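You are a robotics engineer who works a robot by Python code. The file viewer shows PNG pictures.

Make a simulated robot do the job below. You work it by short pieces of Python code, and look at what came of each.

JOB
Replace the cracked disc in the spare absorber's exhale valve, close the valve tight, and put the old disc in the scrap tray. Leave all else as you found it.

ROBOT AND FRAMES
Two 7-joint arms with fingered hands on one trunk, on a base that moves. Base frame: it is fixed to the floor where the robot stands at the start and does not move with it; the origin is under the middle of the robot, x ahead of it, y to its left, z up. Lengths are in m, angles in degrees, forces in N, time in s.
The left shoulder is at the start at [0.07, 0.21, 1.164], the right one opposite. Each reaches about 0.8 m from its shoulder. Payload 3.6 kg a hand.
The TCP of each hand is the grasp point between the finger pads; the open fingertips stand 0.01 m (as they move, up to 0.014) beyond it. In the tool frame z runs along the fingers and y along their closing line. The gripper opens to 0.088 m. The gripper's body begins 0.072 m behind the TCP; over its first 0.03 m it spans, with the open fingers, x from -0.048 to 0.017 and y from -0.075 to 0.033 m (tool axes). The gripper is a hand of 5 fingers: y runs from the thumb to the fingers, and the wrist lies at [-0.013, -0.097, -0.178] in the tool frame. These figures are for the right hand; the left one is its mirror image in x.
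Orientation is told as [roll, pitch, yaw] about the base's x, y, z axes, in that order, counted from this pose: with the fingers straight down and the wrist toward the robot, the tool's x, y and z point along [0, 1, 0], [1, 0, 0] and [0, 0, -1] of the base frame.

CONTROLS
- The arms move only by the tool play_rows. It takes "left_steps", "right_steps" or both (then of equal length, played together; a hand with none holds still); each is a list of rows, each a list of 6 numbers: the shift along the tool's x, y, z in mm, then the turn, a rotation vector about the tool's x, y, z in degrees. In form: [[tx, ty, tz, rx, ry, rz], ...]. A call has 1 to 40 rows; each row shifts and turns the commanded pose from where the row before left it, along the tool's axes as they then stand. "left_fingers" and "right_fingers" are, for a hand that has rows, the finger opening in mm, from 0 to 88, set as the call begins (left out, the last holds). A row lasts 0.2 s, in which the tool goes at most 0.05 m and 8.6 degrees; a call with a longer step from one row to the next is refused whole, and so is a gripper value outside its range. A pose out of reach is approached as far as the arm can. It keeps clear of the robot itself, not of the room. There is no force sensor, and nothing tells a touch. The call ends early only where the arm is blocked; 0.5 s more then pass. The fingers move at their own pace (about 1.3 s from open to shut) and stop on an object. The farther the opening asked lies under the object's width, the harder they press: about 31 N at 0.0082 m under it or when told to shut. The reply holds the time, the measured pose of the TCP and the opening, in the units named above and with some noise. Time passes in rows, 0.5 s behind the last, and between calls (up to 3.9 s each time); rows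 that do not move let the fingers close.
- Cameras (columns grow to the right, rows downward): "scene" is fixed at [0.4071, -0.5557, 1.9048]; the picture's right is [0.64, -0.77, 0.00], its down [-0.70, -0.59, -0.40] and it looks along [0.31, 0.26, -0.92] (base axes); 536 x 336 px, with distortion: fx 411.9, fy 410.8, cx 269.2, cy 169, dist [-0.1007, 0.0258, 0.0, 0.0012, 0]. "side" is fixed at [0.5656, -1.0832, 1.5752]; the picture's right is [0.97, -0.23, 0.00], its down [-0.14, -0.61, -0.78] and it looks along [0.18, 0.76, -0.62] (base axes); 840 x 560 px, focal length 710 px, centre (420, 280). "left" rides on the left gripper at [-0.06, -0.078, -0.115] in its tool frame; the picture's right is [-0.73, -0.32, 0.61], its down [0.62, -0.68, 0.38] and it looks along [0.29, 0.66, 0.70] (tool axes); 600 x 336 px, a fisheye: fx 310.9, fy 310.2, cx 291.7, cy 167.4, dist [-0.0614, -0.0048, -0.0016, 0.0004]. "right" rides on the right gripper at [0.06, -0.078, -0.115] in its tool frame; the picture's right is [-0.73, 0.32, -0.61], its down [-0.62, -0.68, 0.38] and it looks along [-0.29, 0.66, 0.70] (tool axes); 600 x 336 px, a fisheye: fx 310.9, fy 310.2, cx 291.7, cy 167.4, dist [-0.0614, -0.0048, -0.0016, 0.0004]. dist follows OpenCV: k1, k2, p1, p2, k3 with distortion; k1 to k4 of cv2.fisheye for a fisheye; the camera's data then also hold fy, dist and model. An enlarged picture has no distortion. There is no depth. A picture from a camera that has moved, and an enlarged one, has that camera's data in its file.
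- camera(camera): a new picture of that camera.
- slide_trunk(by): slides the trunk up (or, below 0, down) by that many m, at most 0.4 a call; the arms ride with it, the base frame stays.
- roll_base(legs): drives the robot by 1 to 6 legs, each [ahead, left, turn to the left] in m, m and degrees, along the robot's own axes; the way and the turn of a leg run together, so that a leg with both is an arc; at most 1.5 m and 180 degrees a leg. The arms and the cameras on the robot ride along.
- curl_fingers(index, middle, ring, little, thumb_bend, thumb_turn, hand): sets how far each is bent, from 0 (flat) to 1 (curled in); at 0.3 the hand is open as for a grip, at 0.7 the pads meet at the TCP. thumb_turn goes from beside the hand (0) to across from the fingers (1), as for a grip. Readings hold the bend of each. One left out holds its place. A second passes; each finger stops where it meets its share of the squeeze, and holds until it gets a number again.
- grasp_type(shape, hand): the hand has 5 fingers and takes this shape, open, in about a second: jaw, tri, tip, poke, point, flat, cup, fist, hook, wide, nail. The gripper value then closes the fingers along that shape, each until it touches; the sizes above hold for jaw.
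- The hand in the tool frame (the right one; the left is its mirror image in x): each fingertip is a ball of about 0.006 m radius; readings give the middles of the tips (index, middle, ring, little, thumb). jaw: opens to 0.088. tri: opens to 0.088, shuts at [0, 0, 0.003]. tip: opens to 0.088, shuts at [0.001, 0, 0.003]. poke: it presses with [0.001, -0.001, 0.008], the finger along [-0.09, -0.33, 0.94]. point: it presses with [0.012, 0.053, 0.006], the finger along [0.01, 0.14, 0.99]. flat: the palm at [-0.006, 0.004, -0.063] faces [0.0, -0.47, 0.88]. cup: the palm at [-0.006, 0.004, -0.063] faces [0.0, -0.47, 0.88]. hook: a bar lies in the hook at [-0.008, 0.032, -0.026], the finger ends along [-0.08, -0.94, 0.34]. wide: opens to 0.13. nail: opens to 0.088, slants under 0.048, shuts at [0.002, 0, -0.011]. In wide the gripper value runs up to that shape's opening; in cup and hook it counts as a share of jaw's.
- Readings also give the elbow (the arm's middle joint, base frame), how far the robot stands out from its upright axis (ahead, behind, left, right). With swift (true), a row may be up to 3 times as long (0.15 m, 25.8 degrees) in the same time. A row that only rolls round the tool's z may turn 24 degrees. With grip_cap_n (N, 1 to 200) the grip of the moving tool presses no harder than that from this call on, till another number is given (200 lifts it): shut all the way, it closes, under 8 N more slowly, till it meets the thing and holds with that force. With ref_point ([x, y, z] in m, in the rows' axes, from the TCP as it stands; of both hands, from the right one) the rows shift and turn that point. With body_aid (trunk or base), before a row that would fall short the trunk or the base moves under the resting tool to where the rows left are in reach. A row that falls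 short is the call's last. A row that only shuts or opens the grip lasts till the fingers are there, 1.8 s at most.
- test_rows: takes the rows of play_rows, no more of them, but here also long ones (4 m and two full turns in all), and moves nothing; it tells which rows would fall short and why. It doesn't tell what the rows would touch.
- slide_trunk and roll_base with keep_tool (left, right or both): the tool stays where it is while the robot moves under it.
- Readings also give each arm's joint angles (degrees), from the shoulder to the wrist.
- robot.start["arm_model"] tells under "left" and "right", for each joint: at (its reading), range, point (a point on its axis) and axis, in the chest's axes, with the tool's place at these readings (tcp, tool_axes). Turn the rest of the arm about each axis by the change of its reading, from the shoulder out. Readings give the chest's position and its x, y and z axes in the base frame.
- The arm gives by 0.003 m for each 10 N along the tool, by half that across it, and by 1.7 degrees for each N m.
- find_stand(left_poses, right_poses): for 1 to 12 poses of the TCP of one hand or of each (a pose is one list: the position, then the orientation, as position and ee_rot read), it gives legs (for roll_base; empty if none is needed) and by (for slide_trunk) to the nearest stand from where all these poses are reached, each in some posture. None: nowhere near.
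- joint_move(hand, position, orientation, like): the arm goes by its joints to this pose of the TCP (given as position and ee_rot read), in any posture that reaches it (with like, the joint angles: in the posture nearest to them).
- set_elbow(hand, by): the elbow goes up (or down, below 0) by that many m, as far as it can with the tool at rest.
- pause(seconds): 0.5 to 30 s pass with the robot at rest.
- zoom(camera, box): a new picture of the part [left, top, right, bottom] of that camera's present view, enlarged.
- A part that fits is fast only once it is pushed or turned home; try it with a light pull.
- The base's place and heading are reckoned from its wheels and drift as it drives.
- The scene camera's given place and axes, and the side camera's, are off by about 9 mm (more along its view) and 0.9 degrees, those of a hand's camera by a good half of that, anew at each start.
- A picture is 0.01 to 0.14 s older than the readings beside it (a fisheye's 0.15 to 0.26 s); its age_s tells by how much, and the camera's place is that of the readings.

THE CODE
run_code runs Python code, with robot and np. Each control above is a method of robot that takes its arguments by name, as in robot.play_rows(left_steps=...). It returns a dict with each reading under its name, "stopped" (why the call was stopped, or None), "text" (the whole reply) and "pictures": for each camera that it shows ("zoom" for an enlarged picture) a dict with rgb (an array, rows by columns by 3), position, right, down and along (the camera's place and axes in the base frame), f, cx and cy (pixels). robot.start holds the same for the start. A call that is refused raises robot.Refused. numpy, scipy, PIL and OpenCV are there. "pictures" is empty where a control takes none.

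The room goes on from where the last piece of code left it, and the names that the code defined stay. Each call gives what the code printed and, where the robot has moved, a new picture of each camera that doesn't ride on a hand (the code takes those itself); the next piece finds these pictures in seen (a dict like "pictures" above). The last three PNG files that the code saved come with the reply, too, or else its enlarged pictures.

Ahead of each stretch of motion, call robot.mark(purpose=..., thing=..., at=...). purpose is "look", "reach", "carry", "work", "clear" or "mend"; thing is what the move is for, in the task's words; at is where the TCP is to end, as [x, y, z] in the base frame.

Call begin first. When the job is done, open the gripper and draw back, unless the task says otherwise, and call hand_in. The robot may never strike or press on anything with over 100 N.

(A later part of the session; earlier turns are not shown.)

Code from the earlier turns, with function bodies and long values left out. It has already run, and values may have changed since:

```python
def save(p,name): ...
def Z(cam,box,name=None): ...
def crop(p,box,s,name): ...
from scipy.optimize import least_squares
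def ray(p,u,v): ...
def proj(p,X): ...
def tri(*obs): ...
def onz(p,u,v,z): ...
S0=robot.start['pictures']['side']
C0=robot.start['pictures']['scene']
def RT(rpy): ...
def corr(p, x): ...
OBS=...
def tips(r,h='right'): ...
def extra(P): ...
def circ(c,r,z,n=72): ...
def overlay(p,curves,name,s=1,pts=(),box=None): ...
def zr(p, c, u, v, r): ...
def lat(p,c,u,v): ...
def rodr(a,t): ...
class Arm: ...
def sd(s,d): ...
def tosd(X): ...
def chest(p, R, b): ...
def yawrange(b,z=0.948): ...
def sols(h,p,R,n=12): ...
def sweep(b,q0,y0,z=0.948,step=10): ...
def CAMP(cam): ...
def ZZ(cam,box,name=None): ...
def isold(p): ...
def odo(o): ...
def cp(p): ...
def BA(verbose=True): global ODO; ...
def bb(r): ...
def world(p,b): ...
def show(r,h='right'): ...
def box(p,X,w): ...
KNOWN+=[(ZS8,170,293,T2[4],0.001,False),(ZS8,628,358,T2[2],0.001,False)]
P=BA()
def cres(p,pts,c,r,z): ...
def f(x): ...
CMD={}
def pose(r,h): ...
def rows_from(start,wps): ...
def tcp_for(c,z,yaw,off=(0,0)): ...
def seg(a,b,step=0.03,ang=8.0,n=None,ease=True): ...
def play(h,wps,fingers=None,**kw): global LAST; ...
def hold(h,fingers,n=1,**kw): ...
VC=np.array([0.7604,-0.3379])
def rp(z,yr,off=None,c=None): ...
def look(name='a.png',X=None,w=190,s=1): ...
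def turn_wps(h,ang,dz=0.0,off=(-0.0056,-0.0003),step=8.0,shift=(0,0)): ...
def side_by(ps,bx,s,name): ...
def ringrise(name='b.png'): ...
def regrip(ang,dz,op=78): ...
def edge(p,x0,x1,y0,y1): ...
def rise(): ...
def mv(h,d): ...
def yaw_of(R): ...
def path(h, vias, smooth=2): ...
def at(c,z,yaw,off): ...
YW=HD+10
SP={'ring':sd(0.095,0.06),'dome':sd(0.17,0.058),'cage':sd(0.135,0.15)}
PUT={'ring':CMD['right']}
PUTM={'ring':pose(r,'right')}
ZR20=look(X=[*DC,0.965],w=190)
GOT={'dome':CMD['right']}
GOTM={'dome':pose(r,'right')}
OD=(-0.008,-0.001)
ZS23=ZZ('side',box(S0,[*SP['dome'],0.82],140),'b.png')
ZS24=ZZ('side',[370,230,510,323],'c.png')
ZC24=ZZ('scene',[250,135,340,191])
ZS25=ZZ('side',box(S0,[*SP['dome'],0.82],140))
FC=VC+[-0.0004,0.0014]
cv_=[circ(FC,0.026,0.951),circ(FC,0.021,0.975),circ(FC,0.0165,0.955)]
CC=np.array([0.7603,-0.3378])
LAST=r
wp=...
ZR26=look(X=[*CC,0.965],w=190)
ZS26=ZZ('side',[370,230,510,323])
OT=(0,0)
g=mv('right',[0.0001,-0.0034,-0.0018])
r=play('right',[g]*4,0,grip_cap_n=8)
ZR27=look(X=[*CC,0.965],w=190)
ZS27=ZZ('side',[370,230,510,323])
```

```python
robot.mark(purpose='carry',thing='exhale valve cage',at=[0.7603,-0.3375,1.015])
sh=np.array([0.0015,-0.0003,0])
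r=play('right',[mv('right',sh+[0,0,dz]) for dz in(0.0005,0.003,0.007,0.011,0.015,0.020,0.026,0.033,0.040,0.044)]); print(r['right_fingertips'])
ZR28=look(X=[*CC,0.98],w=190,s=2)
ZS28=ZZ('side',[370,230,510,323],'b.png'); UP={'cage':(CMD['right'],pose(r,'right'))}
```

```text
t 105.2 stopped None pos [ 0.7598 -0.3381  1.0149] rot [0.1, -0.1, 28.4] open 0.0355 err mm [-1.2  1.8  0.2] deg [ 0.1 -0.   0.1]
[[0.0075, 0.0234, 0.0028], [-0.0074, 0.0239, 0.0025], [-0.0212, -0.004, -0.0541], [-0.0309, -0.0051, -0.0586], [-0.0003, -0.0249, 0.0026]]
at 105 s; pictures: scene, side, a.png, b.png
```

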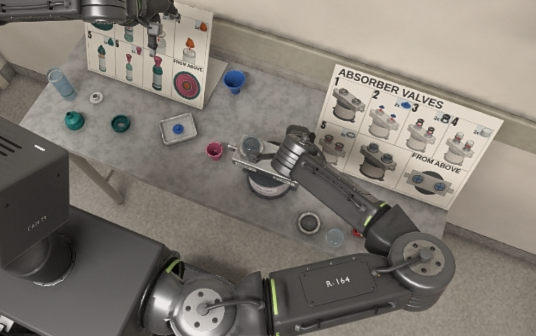

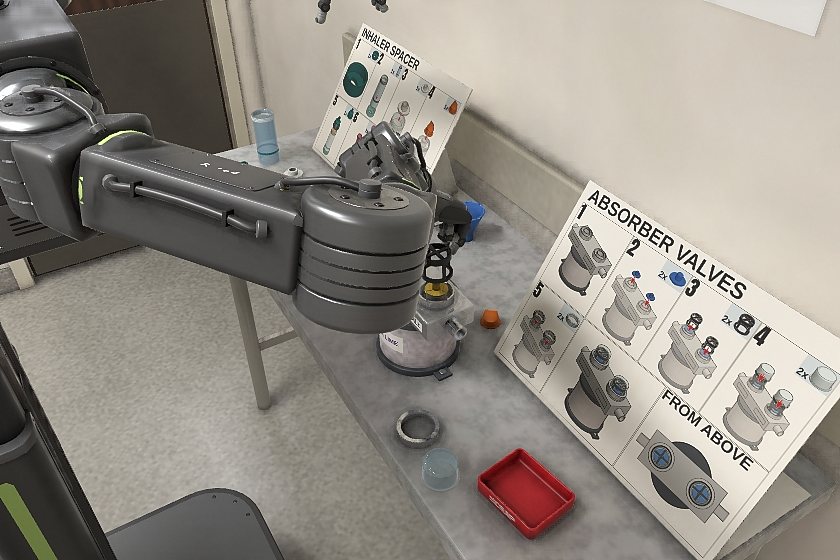

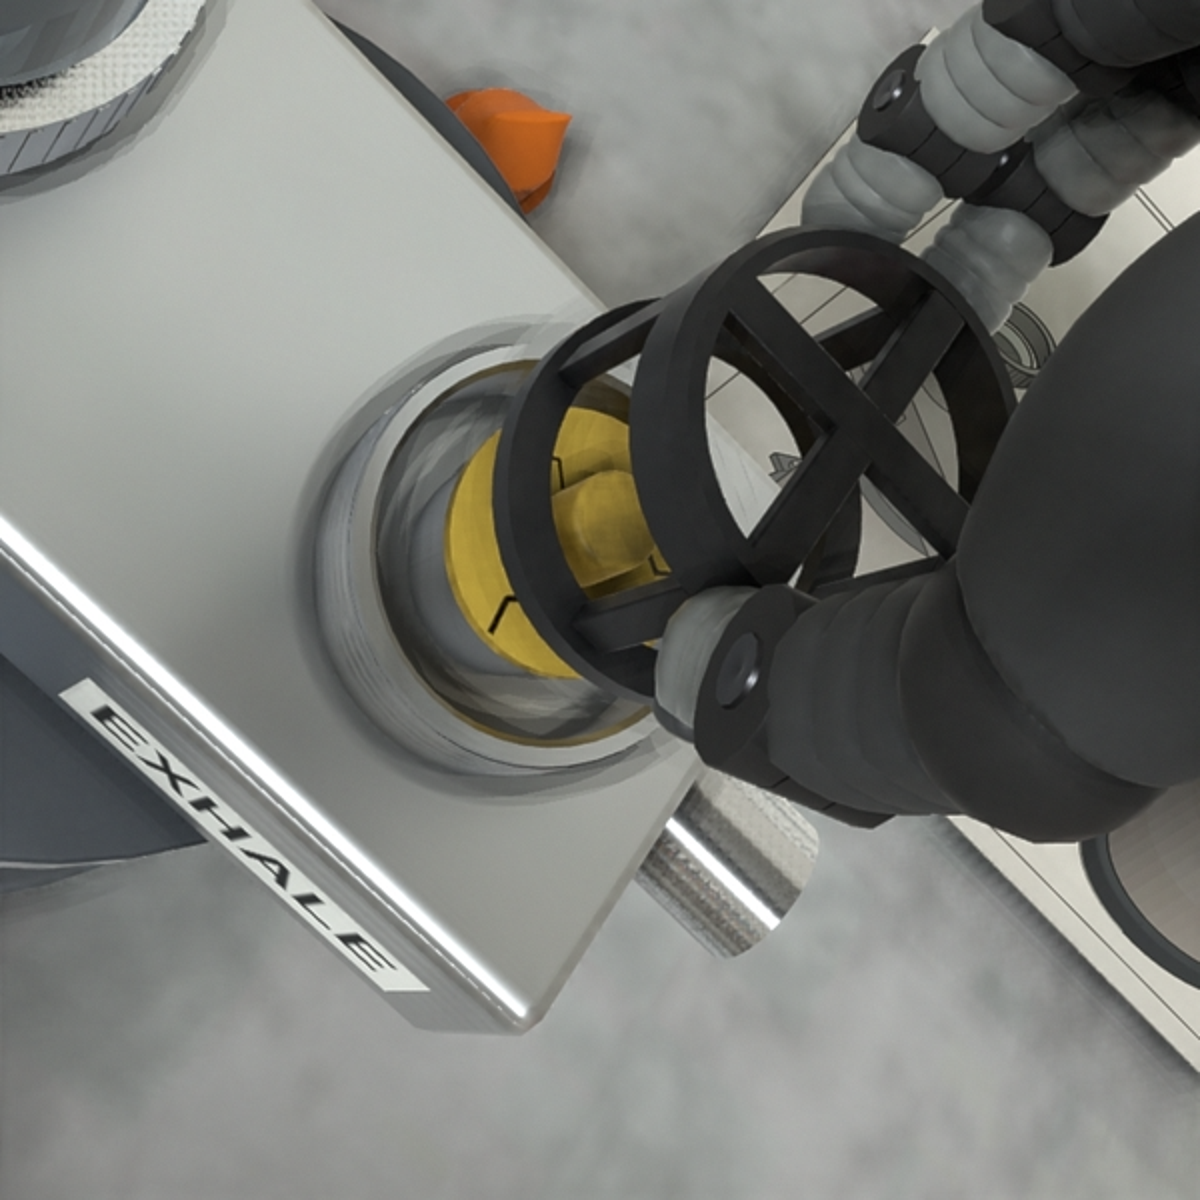

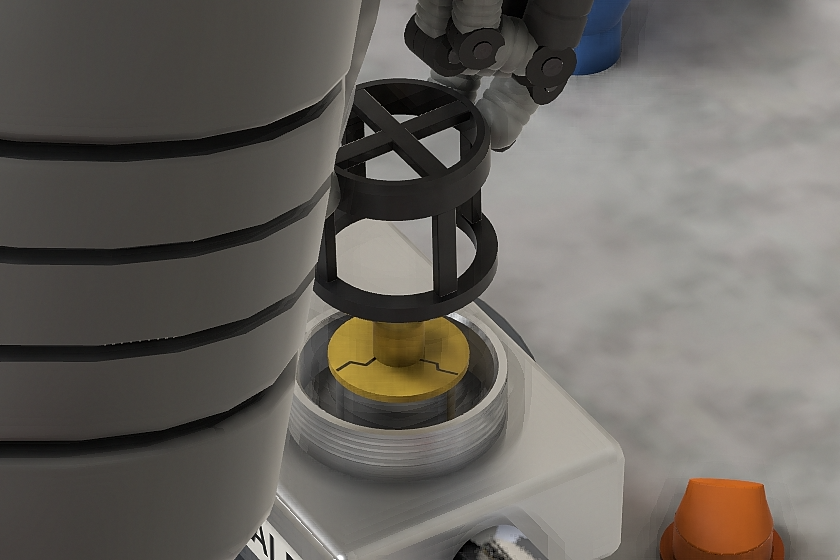

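```python
print('foot bottom',zr(ZS28,FC,404,322,0.022),'foot top',zr(ZS28,FC,404,309,0.022),'band bottom',zr(ZS28,FC,400,220,0.021),'collar bottom',zr(ZS24,FC,396,480,0.026),'band bottom before',zr(ZS24,FC,396,371,0.021))
robot.mark(purpose='carry',thing='exhale valve cage',at=[float(x) for x in at(SP['cage'],0.837,YW,OT)])
wp=path('right',[(at(sd(0.075,0.148),1.018,YW,OT),YW,0.03),(at(sd(0.13,0.15),0.97,YW,OT),YW,0.04),(at(SP['cage'],0.875,YW,OT),YW,0.04),(at(SP['cage'],0.85,YW,OT),YW,0.015),(at(SP['cage'],0.840,YW,OT),YW,0.006)])
r=play('right',wp); print(r['right_fingertips'])
ZR29=look('a.png',X=[*SP['cage'],0.82],w=200); ZS29=ZZ('side',box(S0,[*SP['cage'],0.82],140),'b.png')
print(zr(ZS29,pose(r,'right')[0],420,330,0.022))
ZS30=ZZ('side',[370,230,510,323],'c.png'); ZC30=ZZ('scene',[250,135,340,191])
```

```text
foot bottom [0.9799, 0.9451] foot top [0.9836, 0.949] band bottom [1.0079, 0.9762] collar bottom [0.9365, 0.892] band bottom before [0.9649, 0.9308]
t 107.8 stopped None pos [ 0.8048 -0.4649  0.8408] rot [0.1, 0.0, 28.4] open 0.0353 err mm [0.3 0.6 0.8] deg [0.1 0.  0.1]
[[0.007, 0.0241, 0.0033], [-0.0077, 0.0226, 0.0026], [-0.0215, -0.0047, -0.0551], [-0.0309, -0.0051, -0.0586], [-0.0011, -0.0258, 0.0018]]
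[0.8275, 0.7763]
at 108 s; pictures: scene, side, a.png, b.png, c.png
```

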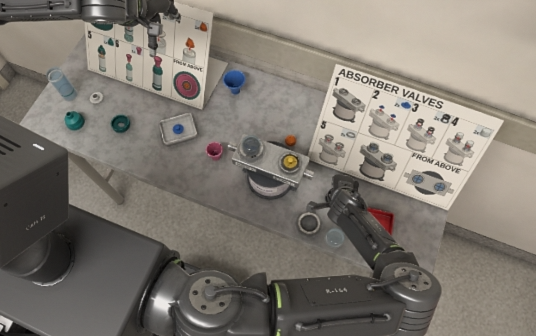

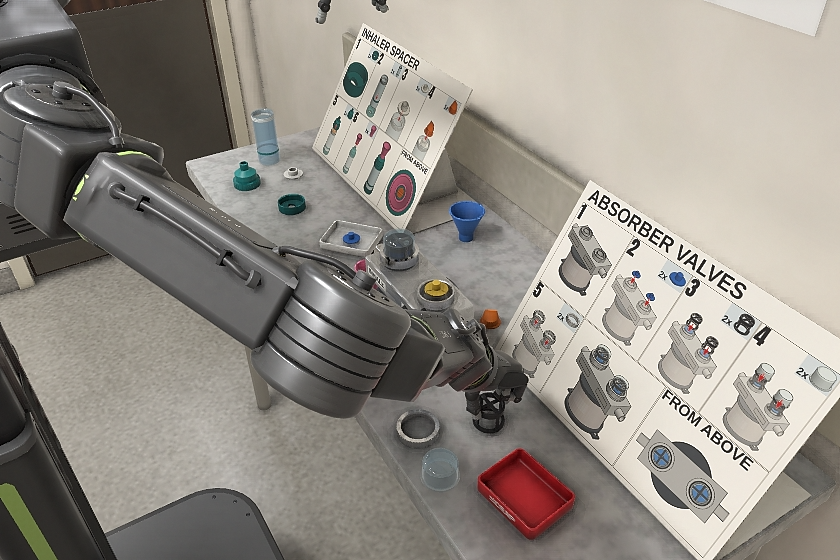

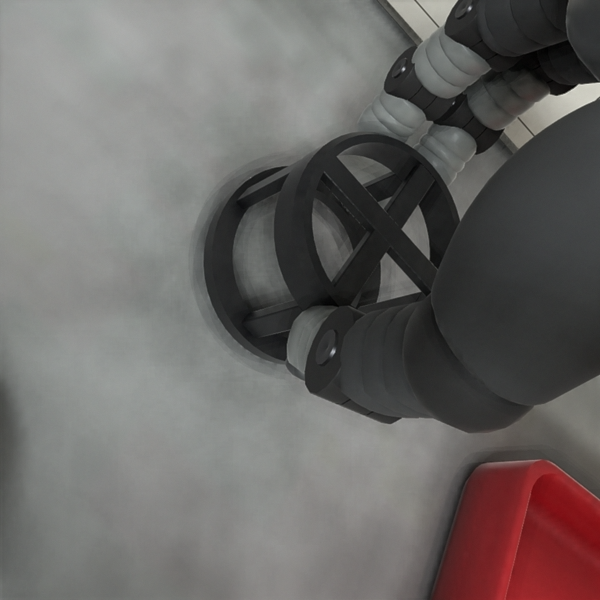

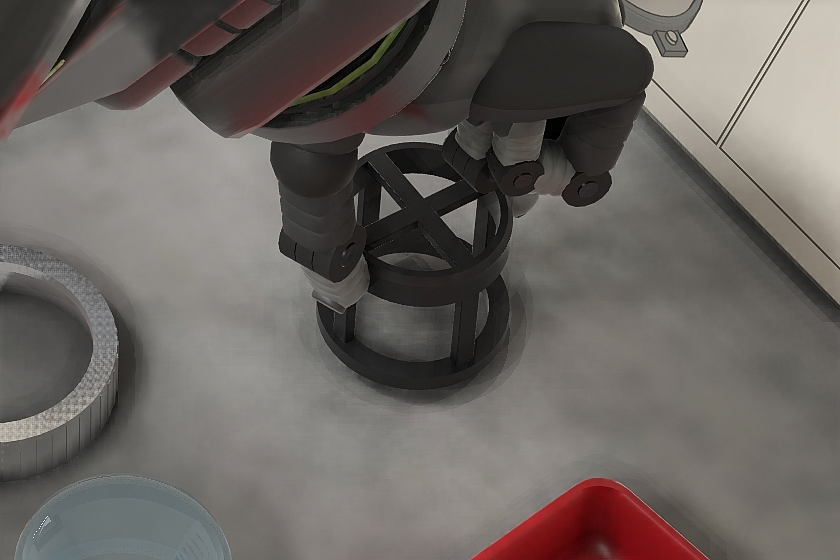

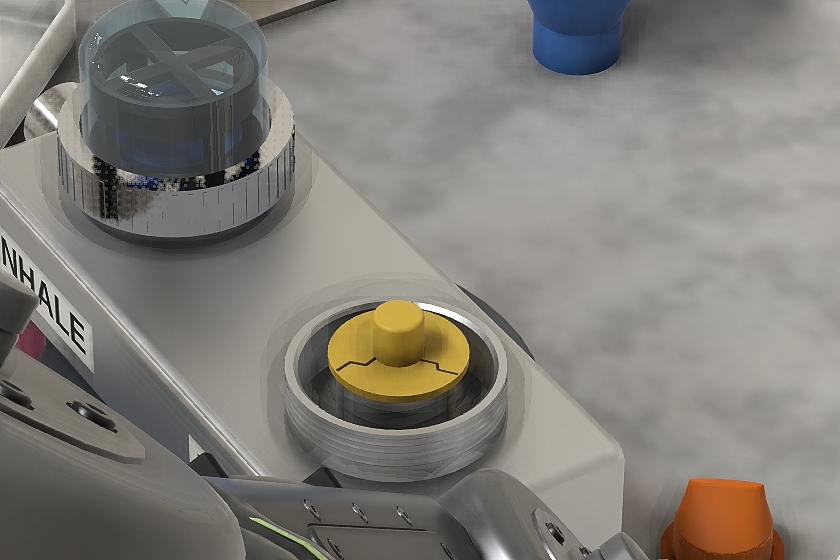

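```python
r=play('right',[mv('right',[0,0,-0.003]),mv('right',[0,0,-0.0048])]); PUT['cage']=CMD['right']; PUTM['cage']=pose(r,'right')
ZS31a=ZZ('side',box(S0,[*SP['cage'],0.82],140))
robot.mark(purpose='clear',thing='exhale valve cage',at=[float(x) for x in CMD['right'][0]])
r=hold('right',58,2)
ZS31=ZZ('side',box(S0,[*SP['cage'],0.82],140)); side_by([ZS29,ZS31a,ZS31],(250,120,600,440),1,'a.png')
cv_=[circ(FC,0.026,0.951),circ(FC,0.0165,0.954),circ(FC,0.0059,0.965)]
overlay(ZS30,cv_,'b.png',4,box=(270,280,530,490)); overlay(ZC30,cv_,'c.png',5,box=(160,90,320,240))
```

```text
t 108.6 stopped None pos [ 0.804  -0.4634  0.8373] rot [0.1, -0.1, 28.4] open 0.0353 err mm [-0.5  2.1  2.1] deg [ 0.1 -0.   0.1]
t 110.4 stopped None pos [ 0.8039 -0.4633  0.8372] rot [0.1, 0.0, 28.4] open 0.0581 err mm [-0.6  2.2  2. ] deg [0.1 0.  0.1]
at 110 s; pictures: scene, side, a.png, b.png, c.png
```

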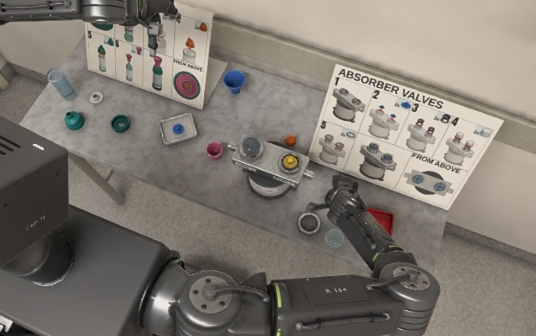

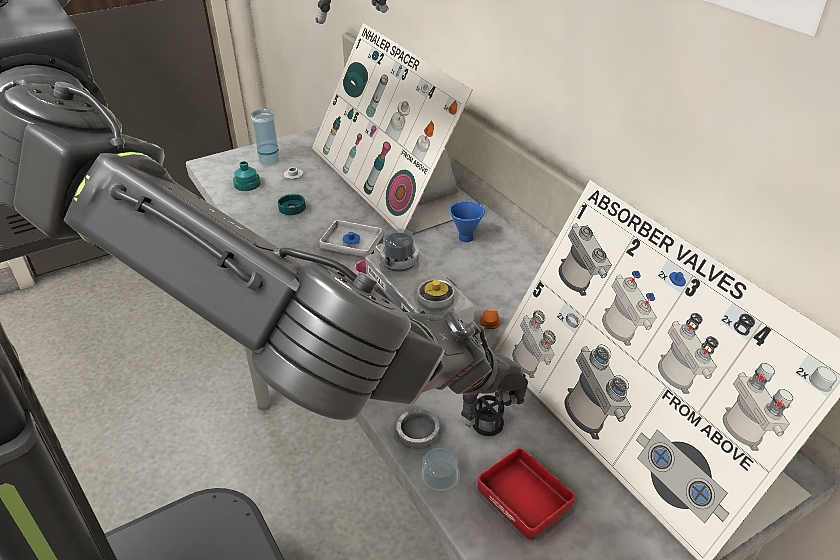

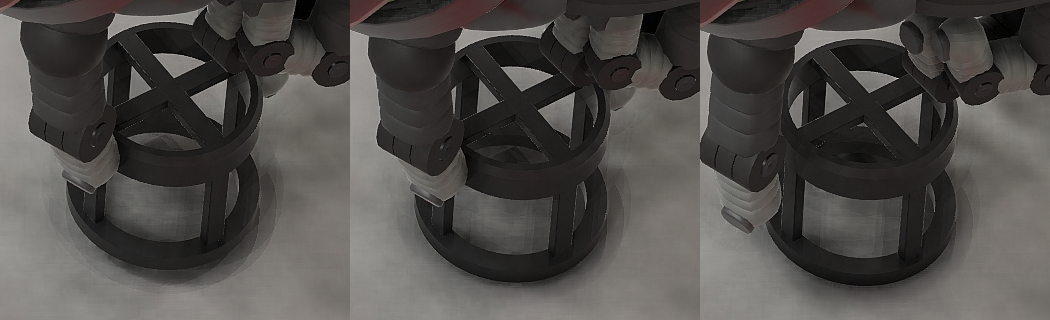

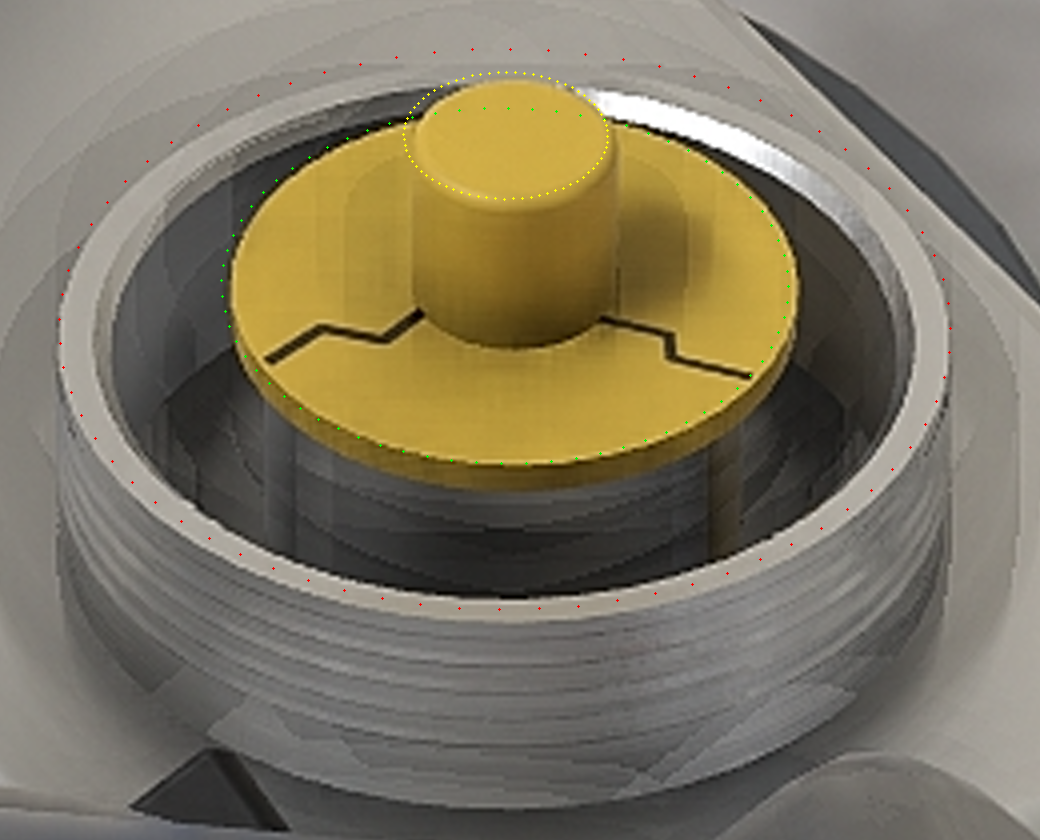

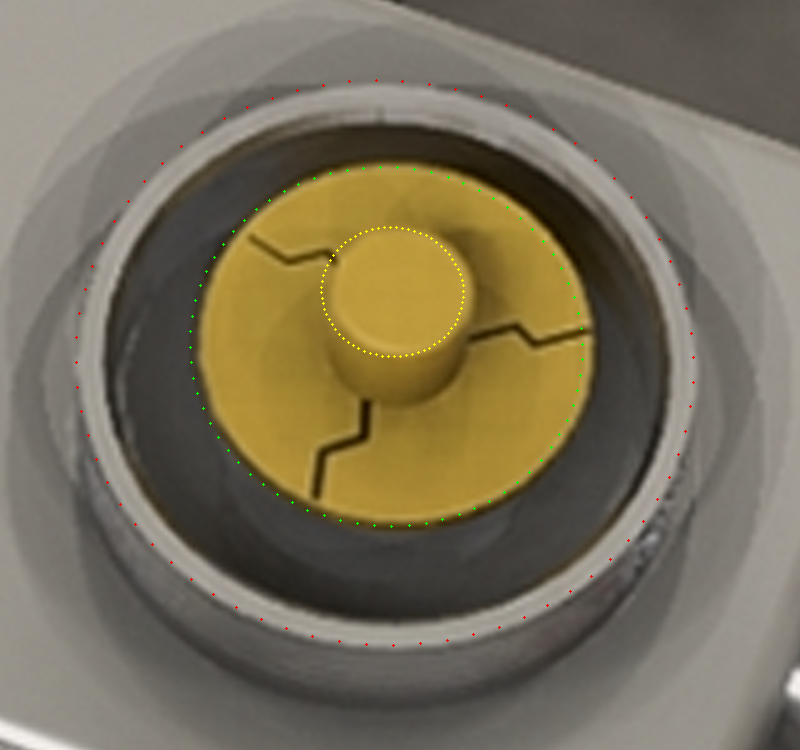

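```python
CMD['left']=pose(LAST,'left'); print(CMD['left'][0],LAST['left_ee_rot'])
CMD['left']=(CMD['left'][0],RT([0.1,0.1,18.4]))
OC=np.array([0.761,-0.3378]); NK=P['knob'][:2].copy(); YL=0.0; YL2=-18.0
wl=path('left',[(np.r_[NK,0.93],YL,0.04),(np.r_[NK,0.822],YL,0.04)])
w2=[(np.r_[NK,0.9],RT([0,0,YL])),(np.r_[0.72,-0.15,1.02],RT([0,0,-10])),(np.r_[VC,1.02],RT([0,0,YL2])),(np.r_[VC,0.964],RT([0,0,YL2]))]
print(len(wl),robot.test_rows(left_steps=rows_from(CMD['left'],wl+w2))['text'])
print('card edge',[tosd(x) for x in (P['card1'],onz(cp(S0),313,148,0.801),NK,P['pink'])])
```

```text
[ 0.71   -0.0412  1.2468] [0.1, 0.1, 18.4]
13 every row is in reach
left fingertips at the last pose, as now bent (base frame): [[0.804, -0.357, 0.963], [0.809, -0.344, 0.962], [0.814, -0.331, 0.965], [0.816, -0.318, 0.981], [0.711, -0.322, 0.964]]
card edge [(np.float64(-0.326), np.float64(0.276)), (np.float64(-0.753), np.float64(0.282)), (np.float64(-0.363), np.float64(0.187)), (np.float64(-0.223), np.float64(0.149))]
at 110 s; pictures: scene, side
```

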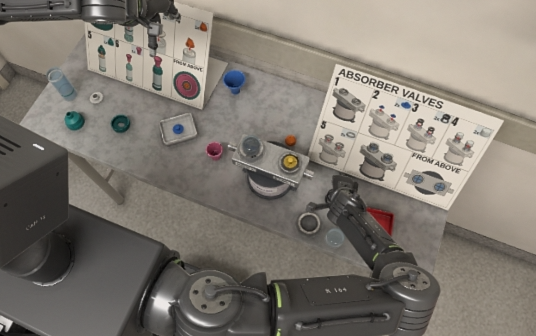

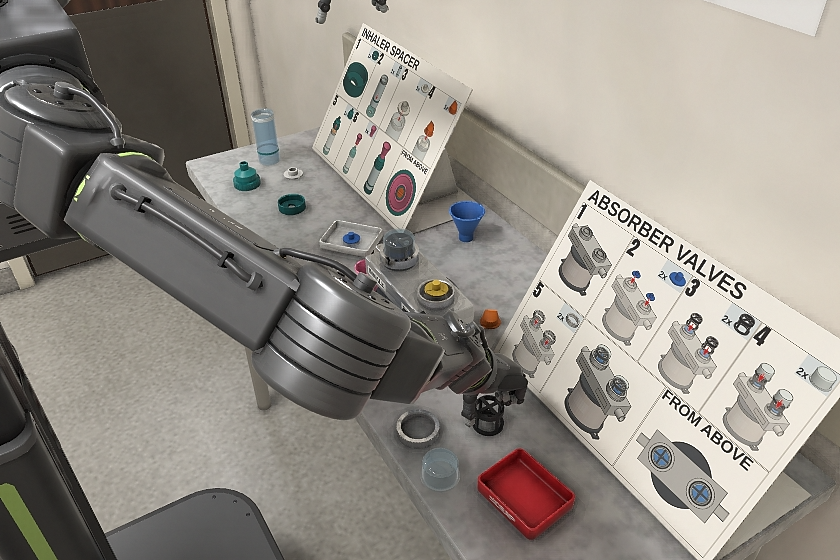

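```python
def play2(wl,wr,fl=None,fr=None,**kw):
    global LAST
    n=max(len(wl),len(wr)); wl=wl+[wl[-1]]*(n-len(wl)); wr=wr+[wr[-1]]*(n-len(wr))
    args=dict(left_steps=rows_from(CMD['left'],wl),right_steps=rows_from(CMD['right'],wr))
    if fl is not None: args['left_fingers']=fl
    if fr is not None: args['right_fingers']=fr
    r=robot.play_rows(**args,**kw); LAST=r
    for h,w in(('left',wl),('right',wr)):
        CMD[h]=(np.array(w[-1][0]),w[-1][1]); p,R=pose(r,h)
        print(h,'t',r['clock'],'stopped',r['stopped'],'pos',p,'rot',r[h+'_ee_rot'],'open',r[h+'_opening'],'err mm',((p-CMD[h][0])*1000).round(1))
    if 'short' in r['text'] or r['stopped']: print(r['text'])
    return r
def lookh(h,X,w=150):
    pr=CAMP(h); z=ZZ(h,box(pr,X,w)); z['r']=LAST; return z
robot.mark(purpose='reach',thing='cracked disc and new disc',at=[0.761,-0.3378,0.9648])
robot.grasp_type(shape='tri',hand='left')
EB=np.array([0.0005,-0.0015,-0.0015])
wr=path('right',[(np.r_[SP['cage'],0.875],YW,0.025),(np.r_[sd(0.13,0.15),0.96],YW,0.04),(np.r_[sd(0.07,0.148),1.0],YW,0.04),(np.r_[OC,0.998]+EB,YW,0.03),(np.r_[OC,0.982]+EB,YW,0.013)])
wl=path('left',[(np.r_[NK,0.92],YL,0.04),(np.r_[NK,0.85],YL,0.025)])
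r=play2(wl,wr,28,None); print(r['left_fingertips'],r['left_joint angles'])
ZR32=lookh('right',[*OC,0.965]); overlay(ZR32,[circ(OC,0.0165,0.954),circ(OC,0.0059,0.9645),circ(VC,0.026,0.950)],'a.png',2,pts=tips(r))
ZL32=lookh('left',[*NK,0.83]); overlay(ZL32,[circ(NK,0.0165,0.8115),circ(NK,0.0059,0.822)],'b.png',2,pts=tips(r,'left'))
ZS32=ZZ('side',box(S0,[*NK,0.84],140)); overlay(ZS32,[circ(NK,0.0165,0.8115),circ(NK,0.0059,0.822)],'c.png',1,pts=tips(r,'left'))
```

```text
left t 115.2 stopped None pos [0.6858 0.0191 0.8502] rot [-0.1, 0.2, -0.1] open 0.029 err mm [-1.2 -1.1  0.2]
right t 115.2 stopped None pos [ 0.7607 -0.3382  0.9827] rot [0.1, 0.0, 28.4] open 0.0581 err mm [-0.8  1.1  2.2]
[[-0.0067, 0.0188, 0.0034], [0.0067, 0.0202, 0.0028], [0.0203, -0.0059, -0.0457], [0.0314, -0.0066, -0.0514], [0.0004, -0.0202, 0.002]] [73.7, 43.5, -115.8, 98.0, 25.0, -36.8, 77.2]
at 115 s; pictures: scene, side, a.png, b.png, c.png
```

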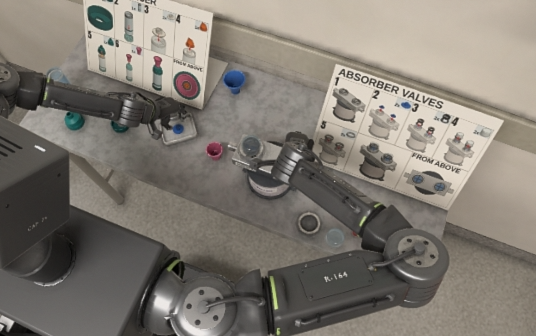

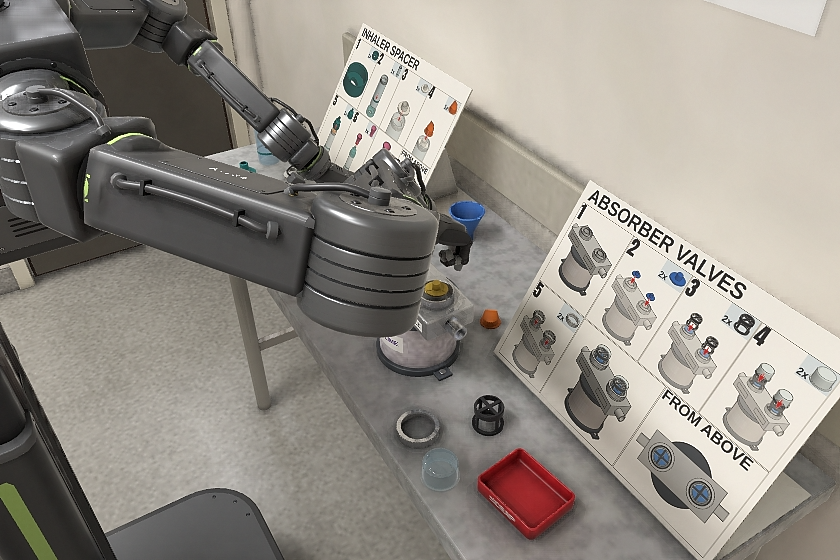

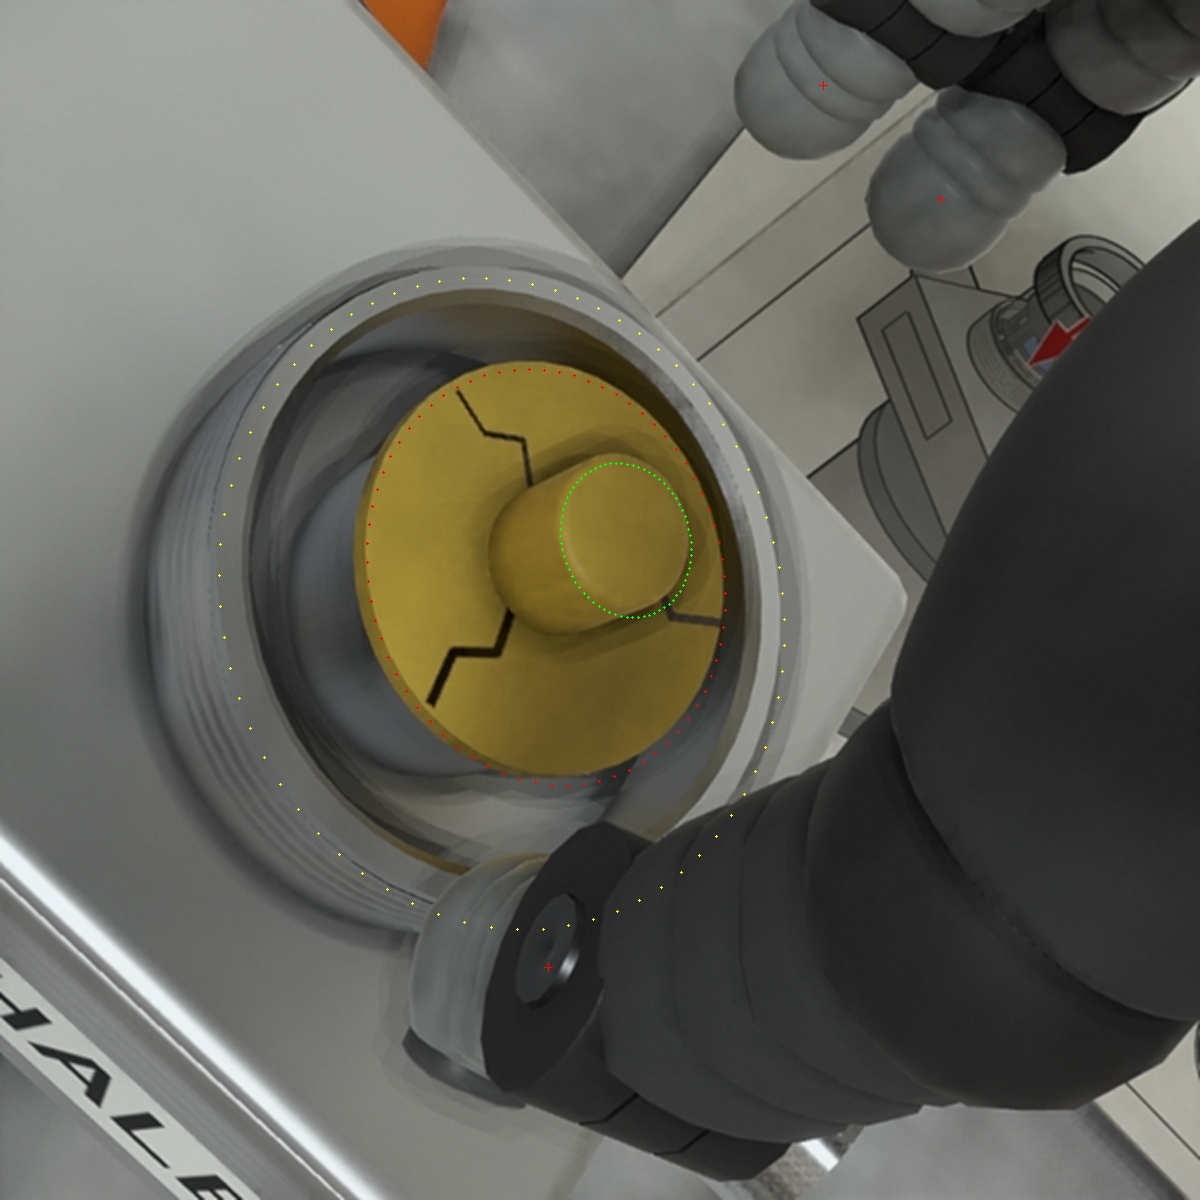

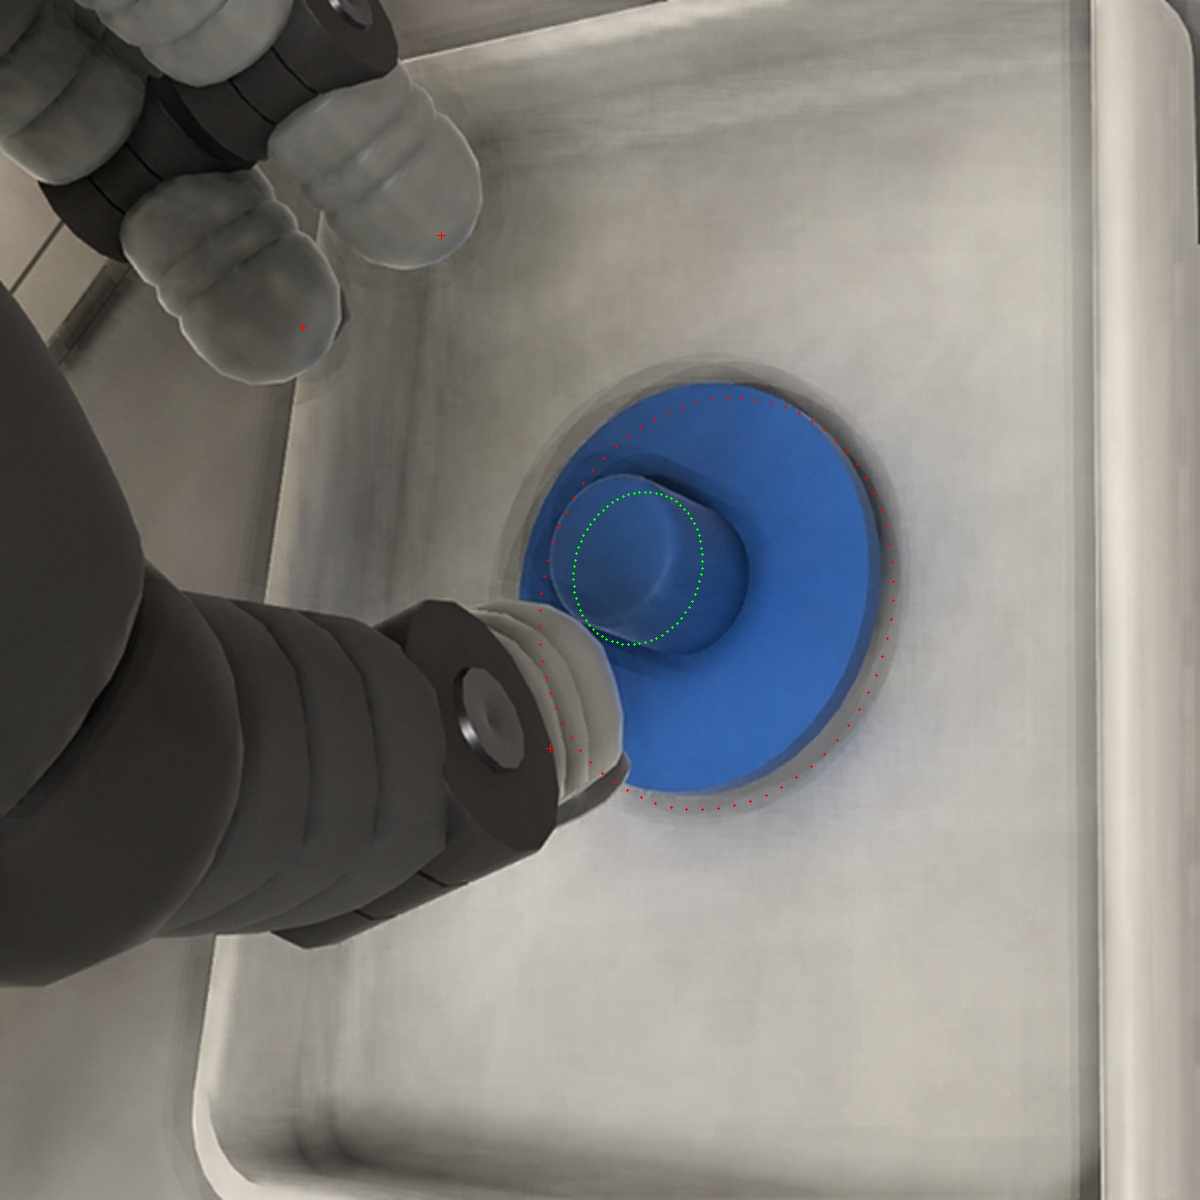

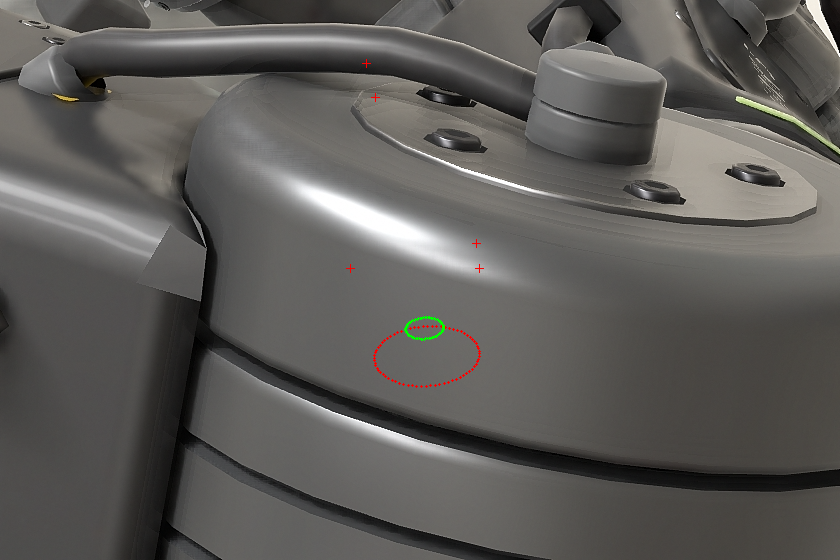

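```python
TL2=tips(LAST,'left'); TR2=tips(LAST)
KNOWN+=[(ZL32,405/2,193/2,TL2[0],0.0006,False),(ZL32,263/2,305/2,TL2[1],0.0006,False),(ZR32,803/2,91/2,TR2[0],0.0006,False),(ZR32,937/2,203/2,TR2[1],0.0006,False)]
T26=tips(ZR26['r']); T20=tips(ZR20['r']); T9=np.array([0.7645,-0.3358,0.957])
KNOWN+=[(ZR26,673/2,162/2,T26[0],0.0006,False),(ZR26,776/2,241/2,T26[1],0.0006,False),(ZR20,720/2,122/2,T20[0],0.0006,False),(ZR20,813/2,197/2,T20[1],0.0006,False)]
OBS['knob']+=[(ZL32,613/2,550/2)]
OBS['oknob']=[(ZR32,624/2,533/2),(ZS30,270+514/4,280+137/4),(ZC30,160+402/5,90+289/5)]
P=BA(False); print(P['oknob'],P['knob'])
ZC32=ZZ('scene',box(C0,[*NK,0.84],90)); NK=P['knob'][:2].copy(); zk=P['knob'][2]
overlay(ZC32,[circ(NK,0.0165,zk-0.011),circ(NK,0.0059,zk)],'a.png',3,pts=TL2,box=(130,40,400,290))
overlay(ZL32,[circ(NK,0.0165,zk-0.011),circ(NK,0.0059,zk-0.0005)],'b.png',2,pts=TL2)
dl=np.array([(868,560),(850,470),(800,410),(720,383),(640,405),(570,470),(525,570),(850,655),(800,735),(720,785),(660,790)])/2
s=least_squares(lambda x:cres(ZL32,dl,x[:2],0.0165,x[2])*1000,[*NK,0.81]); print('disc by size',s.x,np.std(s.fun))
```

```text
[('cageE', 'right', 2.1), ('cageE', 'left', 1.5), ('cageI', 'right', 2.4), ('cageI', 'left', 1.7), ('cageI', 'right', 2.0), ('knob', 'right', 2.7), ('pink', 'left', 1.8), ('I_TL', 'left', 1.4), ('scrapFL', 'scene', 1.3), ('scrapFR', 'scene', 1.7), ('tray1', 'right', 1.7), ('tray1', 'left', 4.2), ('tray3', 'right', 2.0), ('card2', 'right', 1.3), ('orange', 'right', 2.4), ('known', 'side', 1.6), ('known', 'scene', 1.7), ('known', 'scene', 2.1), ('known', 'side', 2.7), ('known', 'side', 2.2), ('known', 'left', 1.3), ('known', 'right', 1.3), ('known', 'right', 1.4)]
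odo [ 0.4079 -1.6717] -0.32715545607123286
side [ 6.0125 -3.2701  1.1391] [ 0.2772 -0.5904  0.3039]
scene [ 3.4943  6.1168 17.7421] [-0.9047  0.0584  0.0539]
right [ 4.0047 -2.4341 -4.358 ] [-0.1841 -0.2218  0.1133]
left [ 6.3523  3.8218 -0.3501] [ 0.0619 -0.0297  0.1796]
cageE [ 0.7603 -0.3371  0.9752] [0.5 0.6 0.8]
knob [0.6864 0.0198 0.8218] [1.  1.  1.5]
[ 0.7605 -0.3377  0.9655] [0.6864 0.0198 0.8218]
disc by size [0.687  0.0204 0.8096] 0.1594699201290244
at 115 s; pictures: a.png, b.png
```

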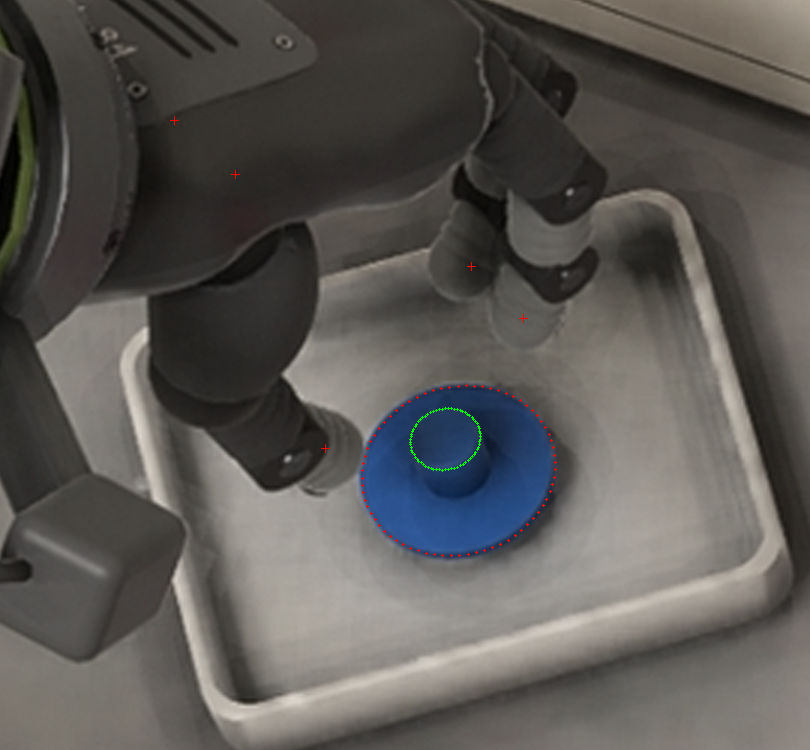

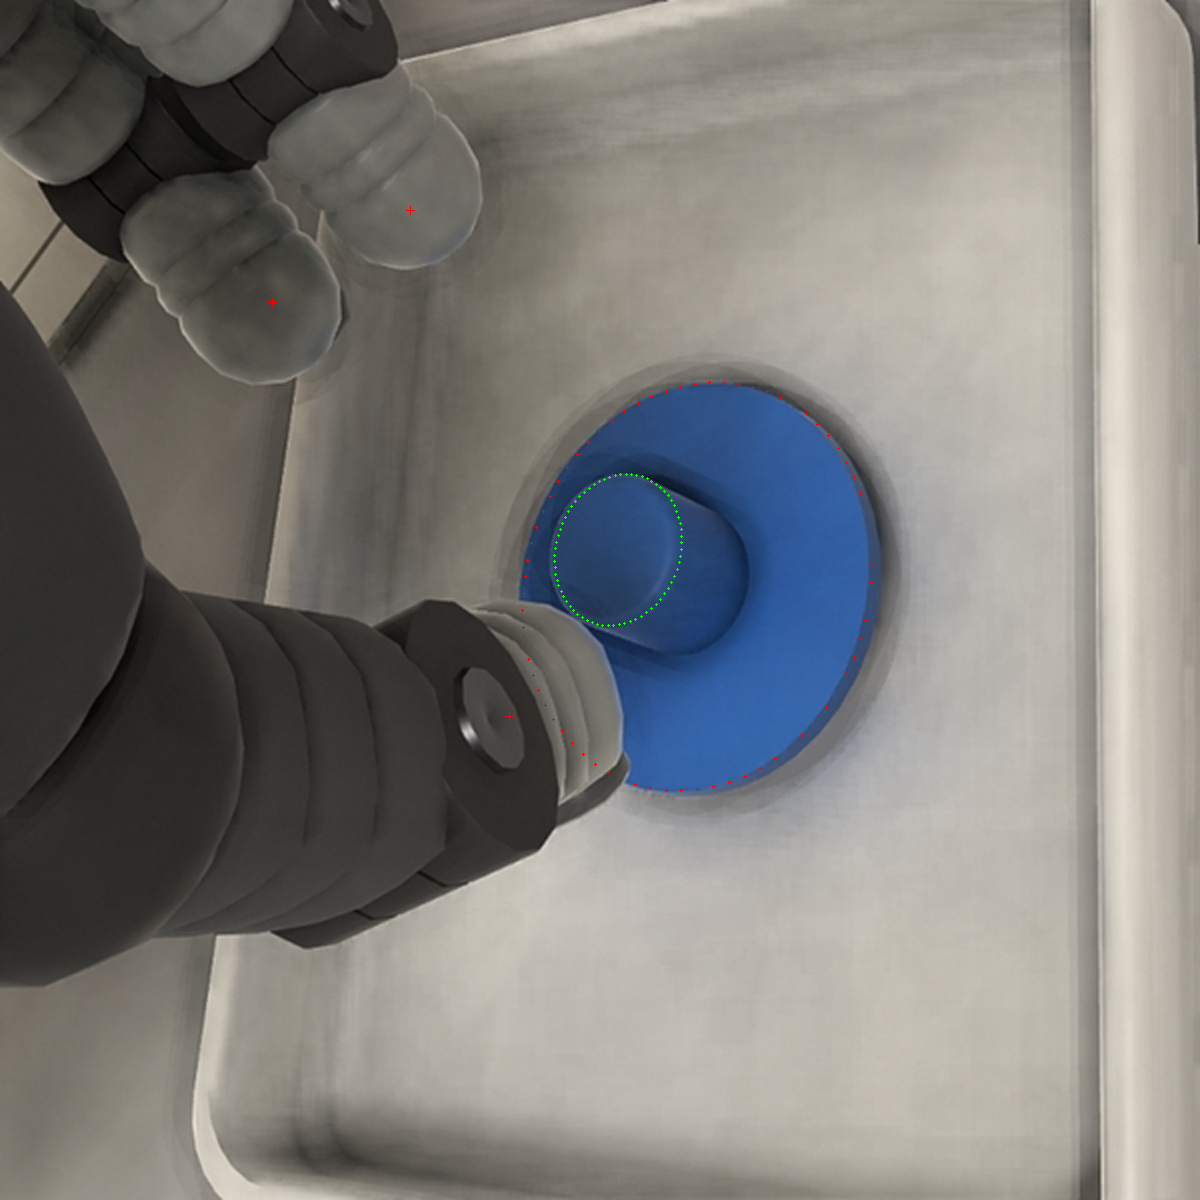

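```python
def to_meas(h,target): return np.array(target)-np.array(LAST[h+'_position'])
dl_=to_meas('left',[0.6856,0.020,0.8215]); dr_=to_meas('right',[0.7597,-0.3382,0.9652])
def line(h,d,fr): return [mv(h,np.array([d[0]*min(1,2*f),d[1]*min(1,2*f),d[2]*f])) for f in fr]
r=play2(line('left',dl_,(0.25,0.55,0.8,0.95,1)),line('right',dr_,(0.15,0.45,0.75,0.93,1)),None,28)
OC=np.array([0.7607,-0.3377])
ZR33=lookh('right',[*OC,0.965]); overlay(ZR33,[circ(OC,0.0165,0.9545),circ(OC,0.0059,0.965)],'a.png',1,pts=tips(r))
ZL33=lookh('left',[*NK,0.82]); overlay(ZL33,[circ(NK,0.0165,0.8108),circ(NK,0.0059,0.8213)],'b.png',1,pts=tips(r,'left'))
ZC33=ZZ('scene',box(C0,[*NK,0.84],90)); overlay(ZC33,[],'c.png',3,pts=tips(r,'left'),box=(170,80,400,290))
print(r['left_fingertips'],r['right_fingertips'])
```

```text
left t 116.8 stopped None pos [0.6855 0.021  0.8222] rot [-0.1, 0.2, -0.1] open 0.029 err mm [-1.3 -0.1  0.9]
right t 116.8 stopped None pos [ 0.7602 -0.338   0.9646] rot [0.1, 0.0, 28.4] open 0.0268 err mm [-0.3  1.3  1.6]
[[-0.0067, 0.0188, 0.0034], [0.0067, 0.0202, 0.0028], [0.0203, -0.0059, -0.0457], [0.0314, -0.0066, -0.0514], [0.0004, -0.0202, 0.002]] [[0.0072, 0.0201, 0.0029], [-0.0073, 0.0204, 0.0039], [-0.0209, -0.0063, -0.0463], [-0.0307, -0.0072, -0.0516], [-0.0002, -0.0196, 0.0028]]
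at 117 s; pictures: scene, side, a.png, b.png, c.png
```

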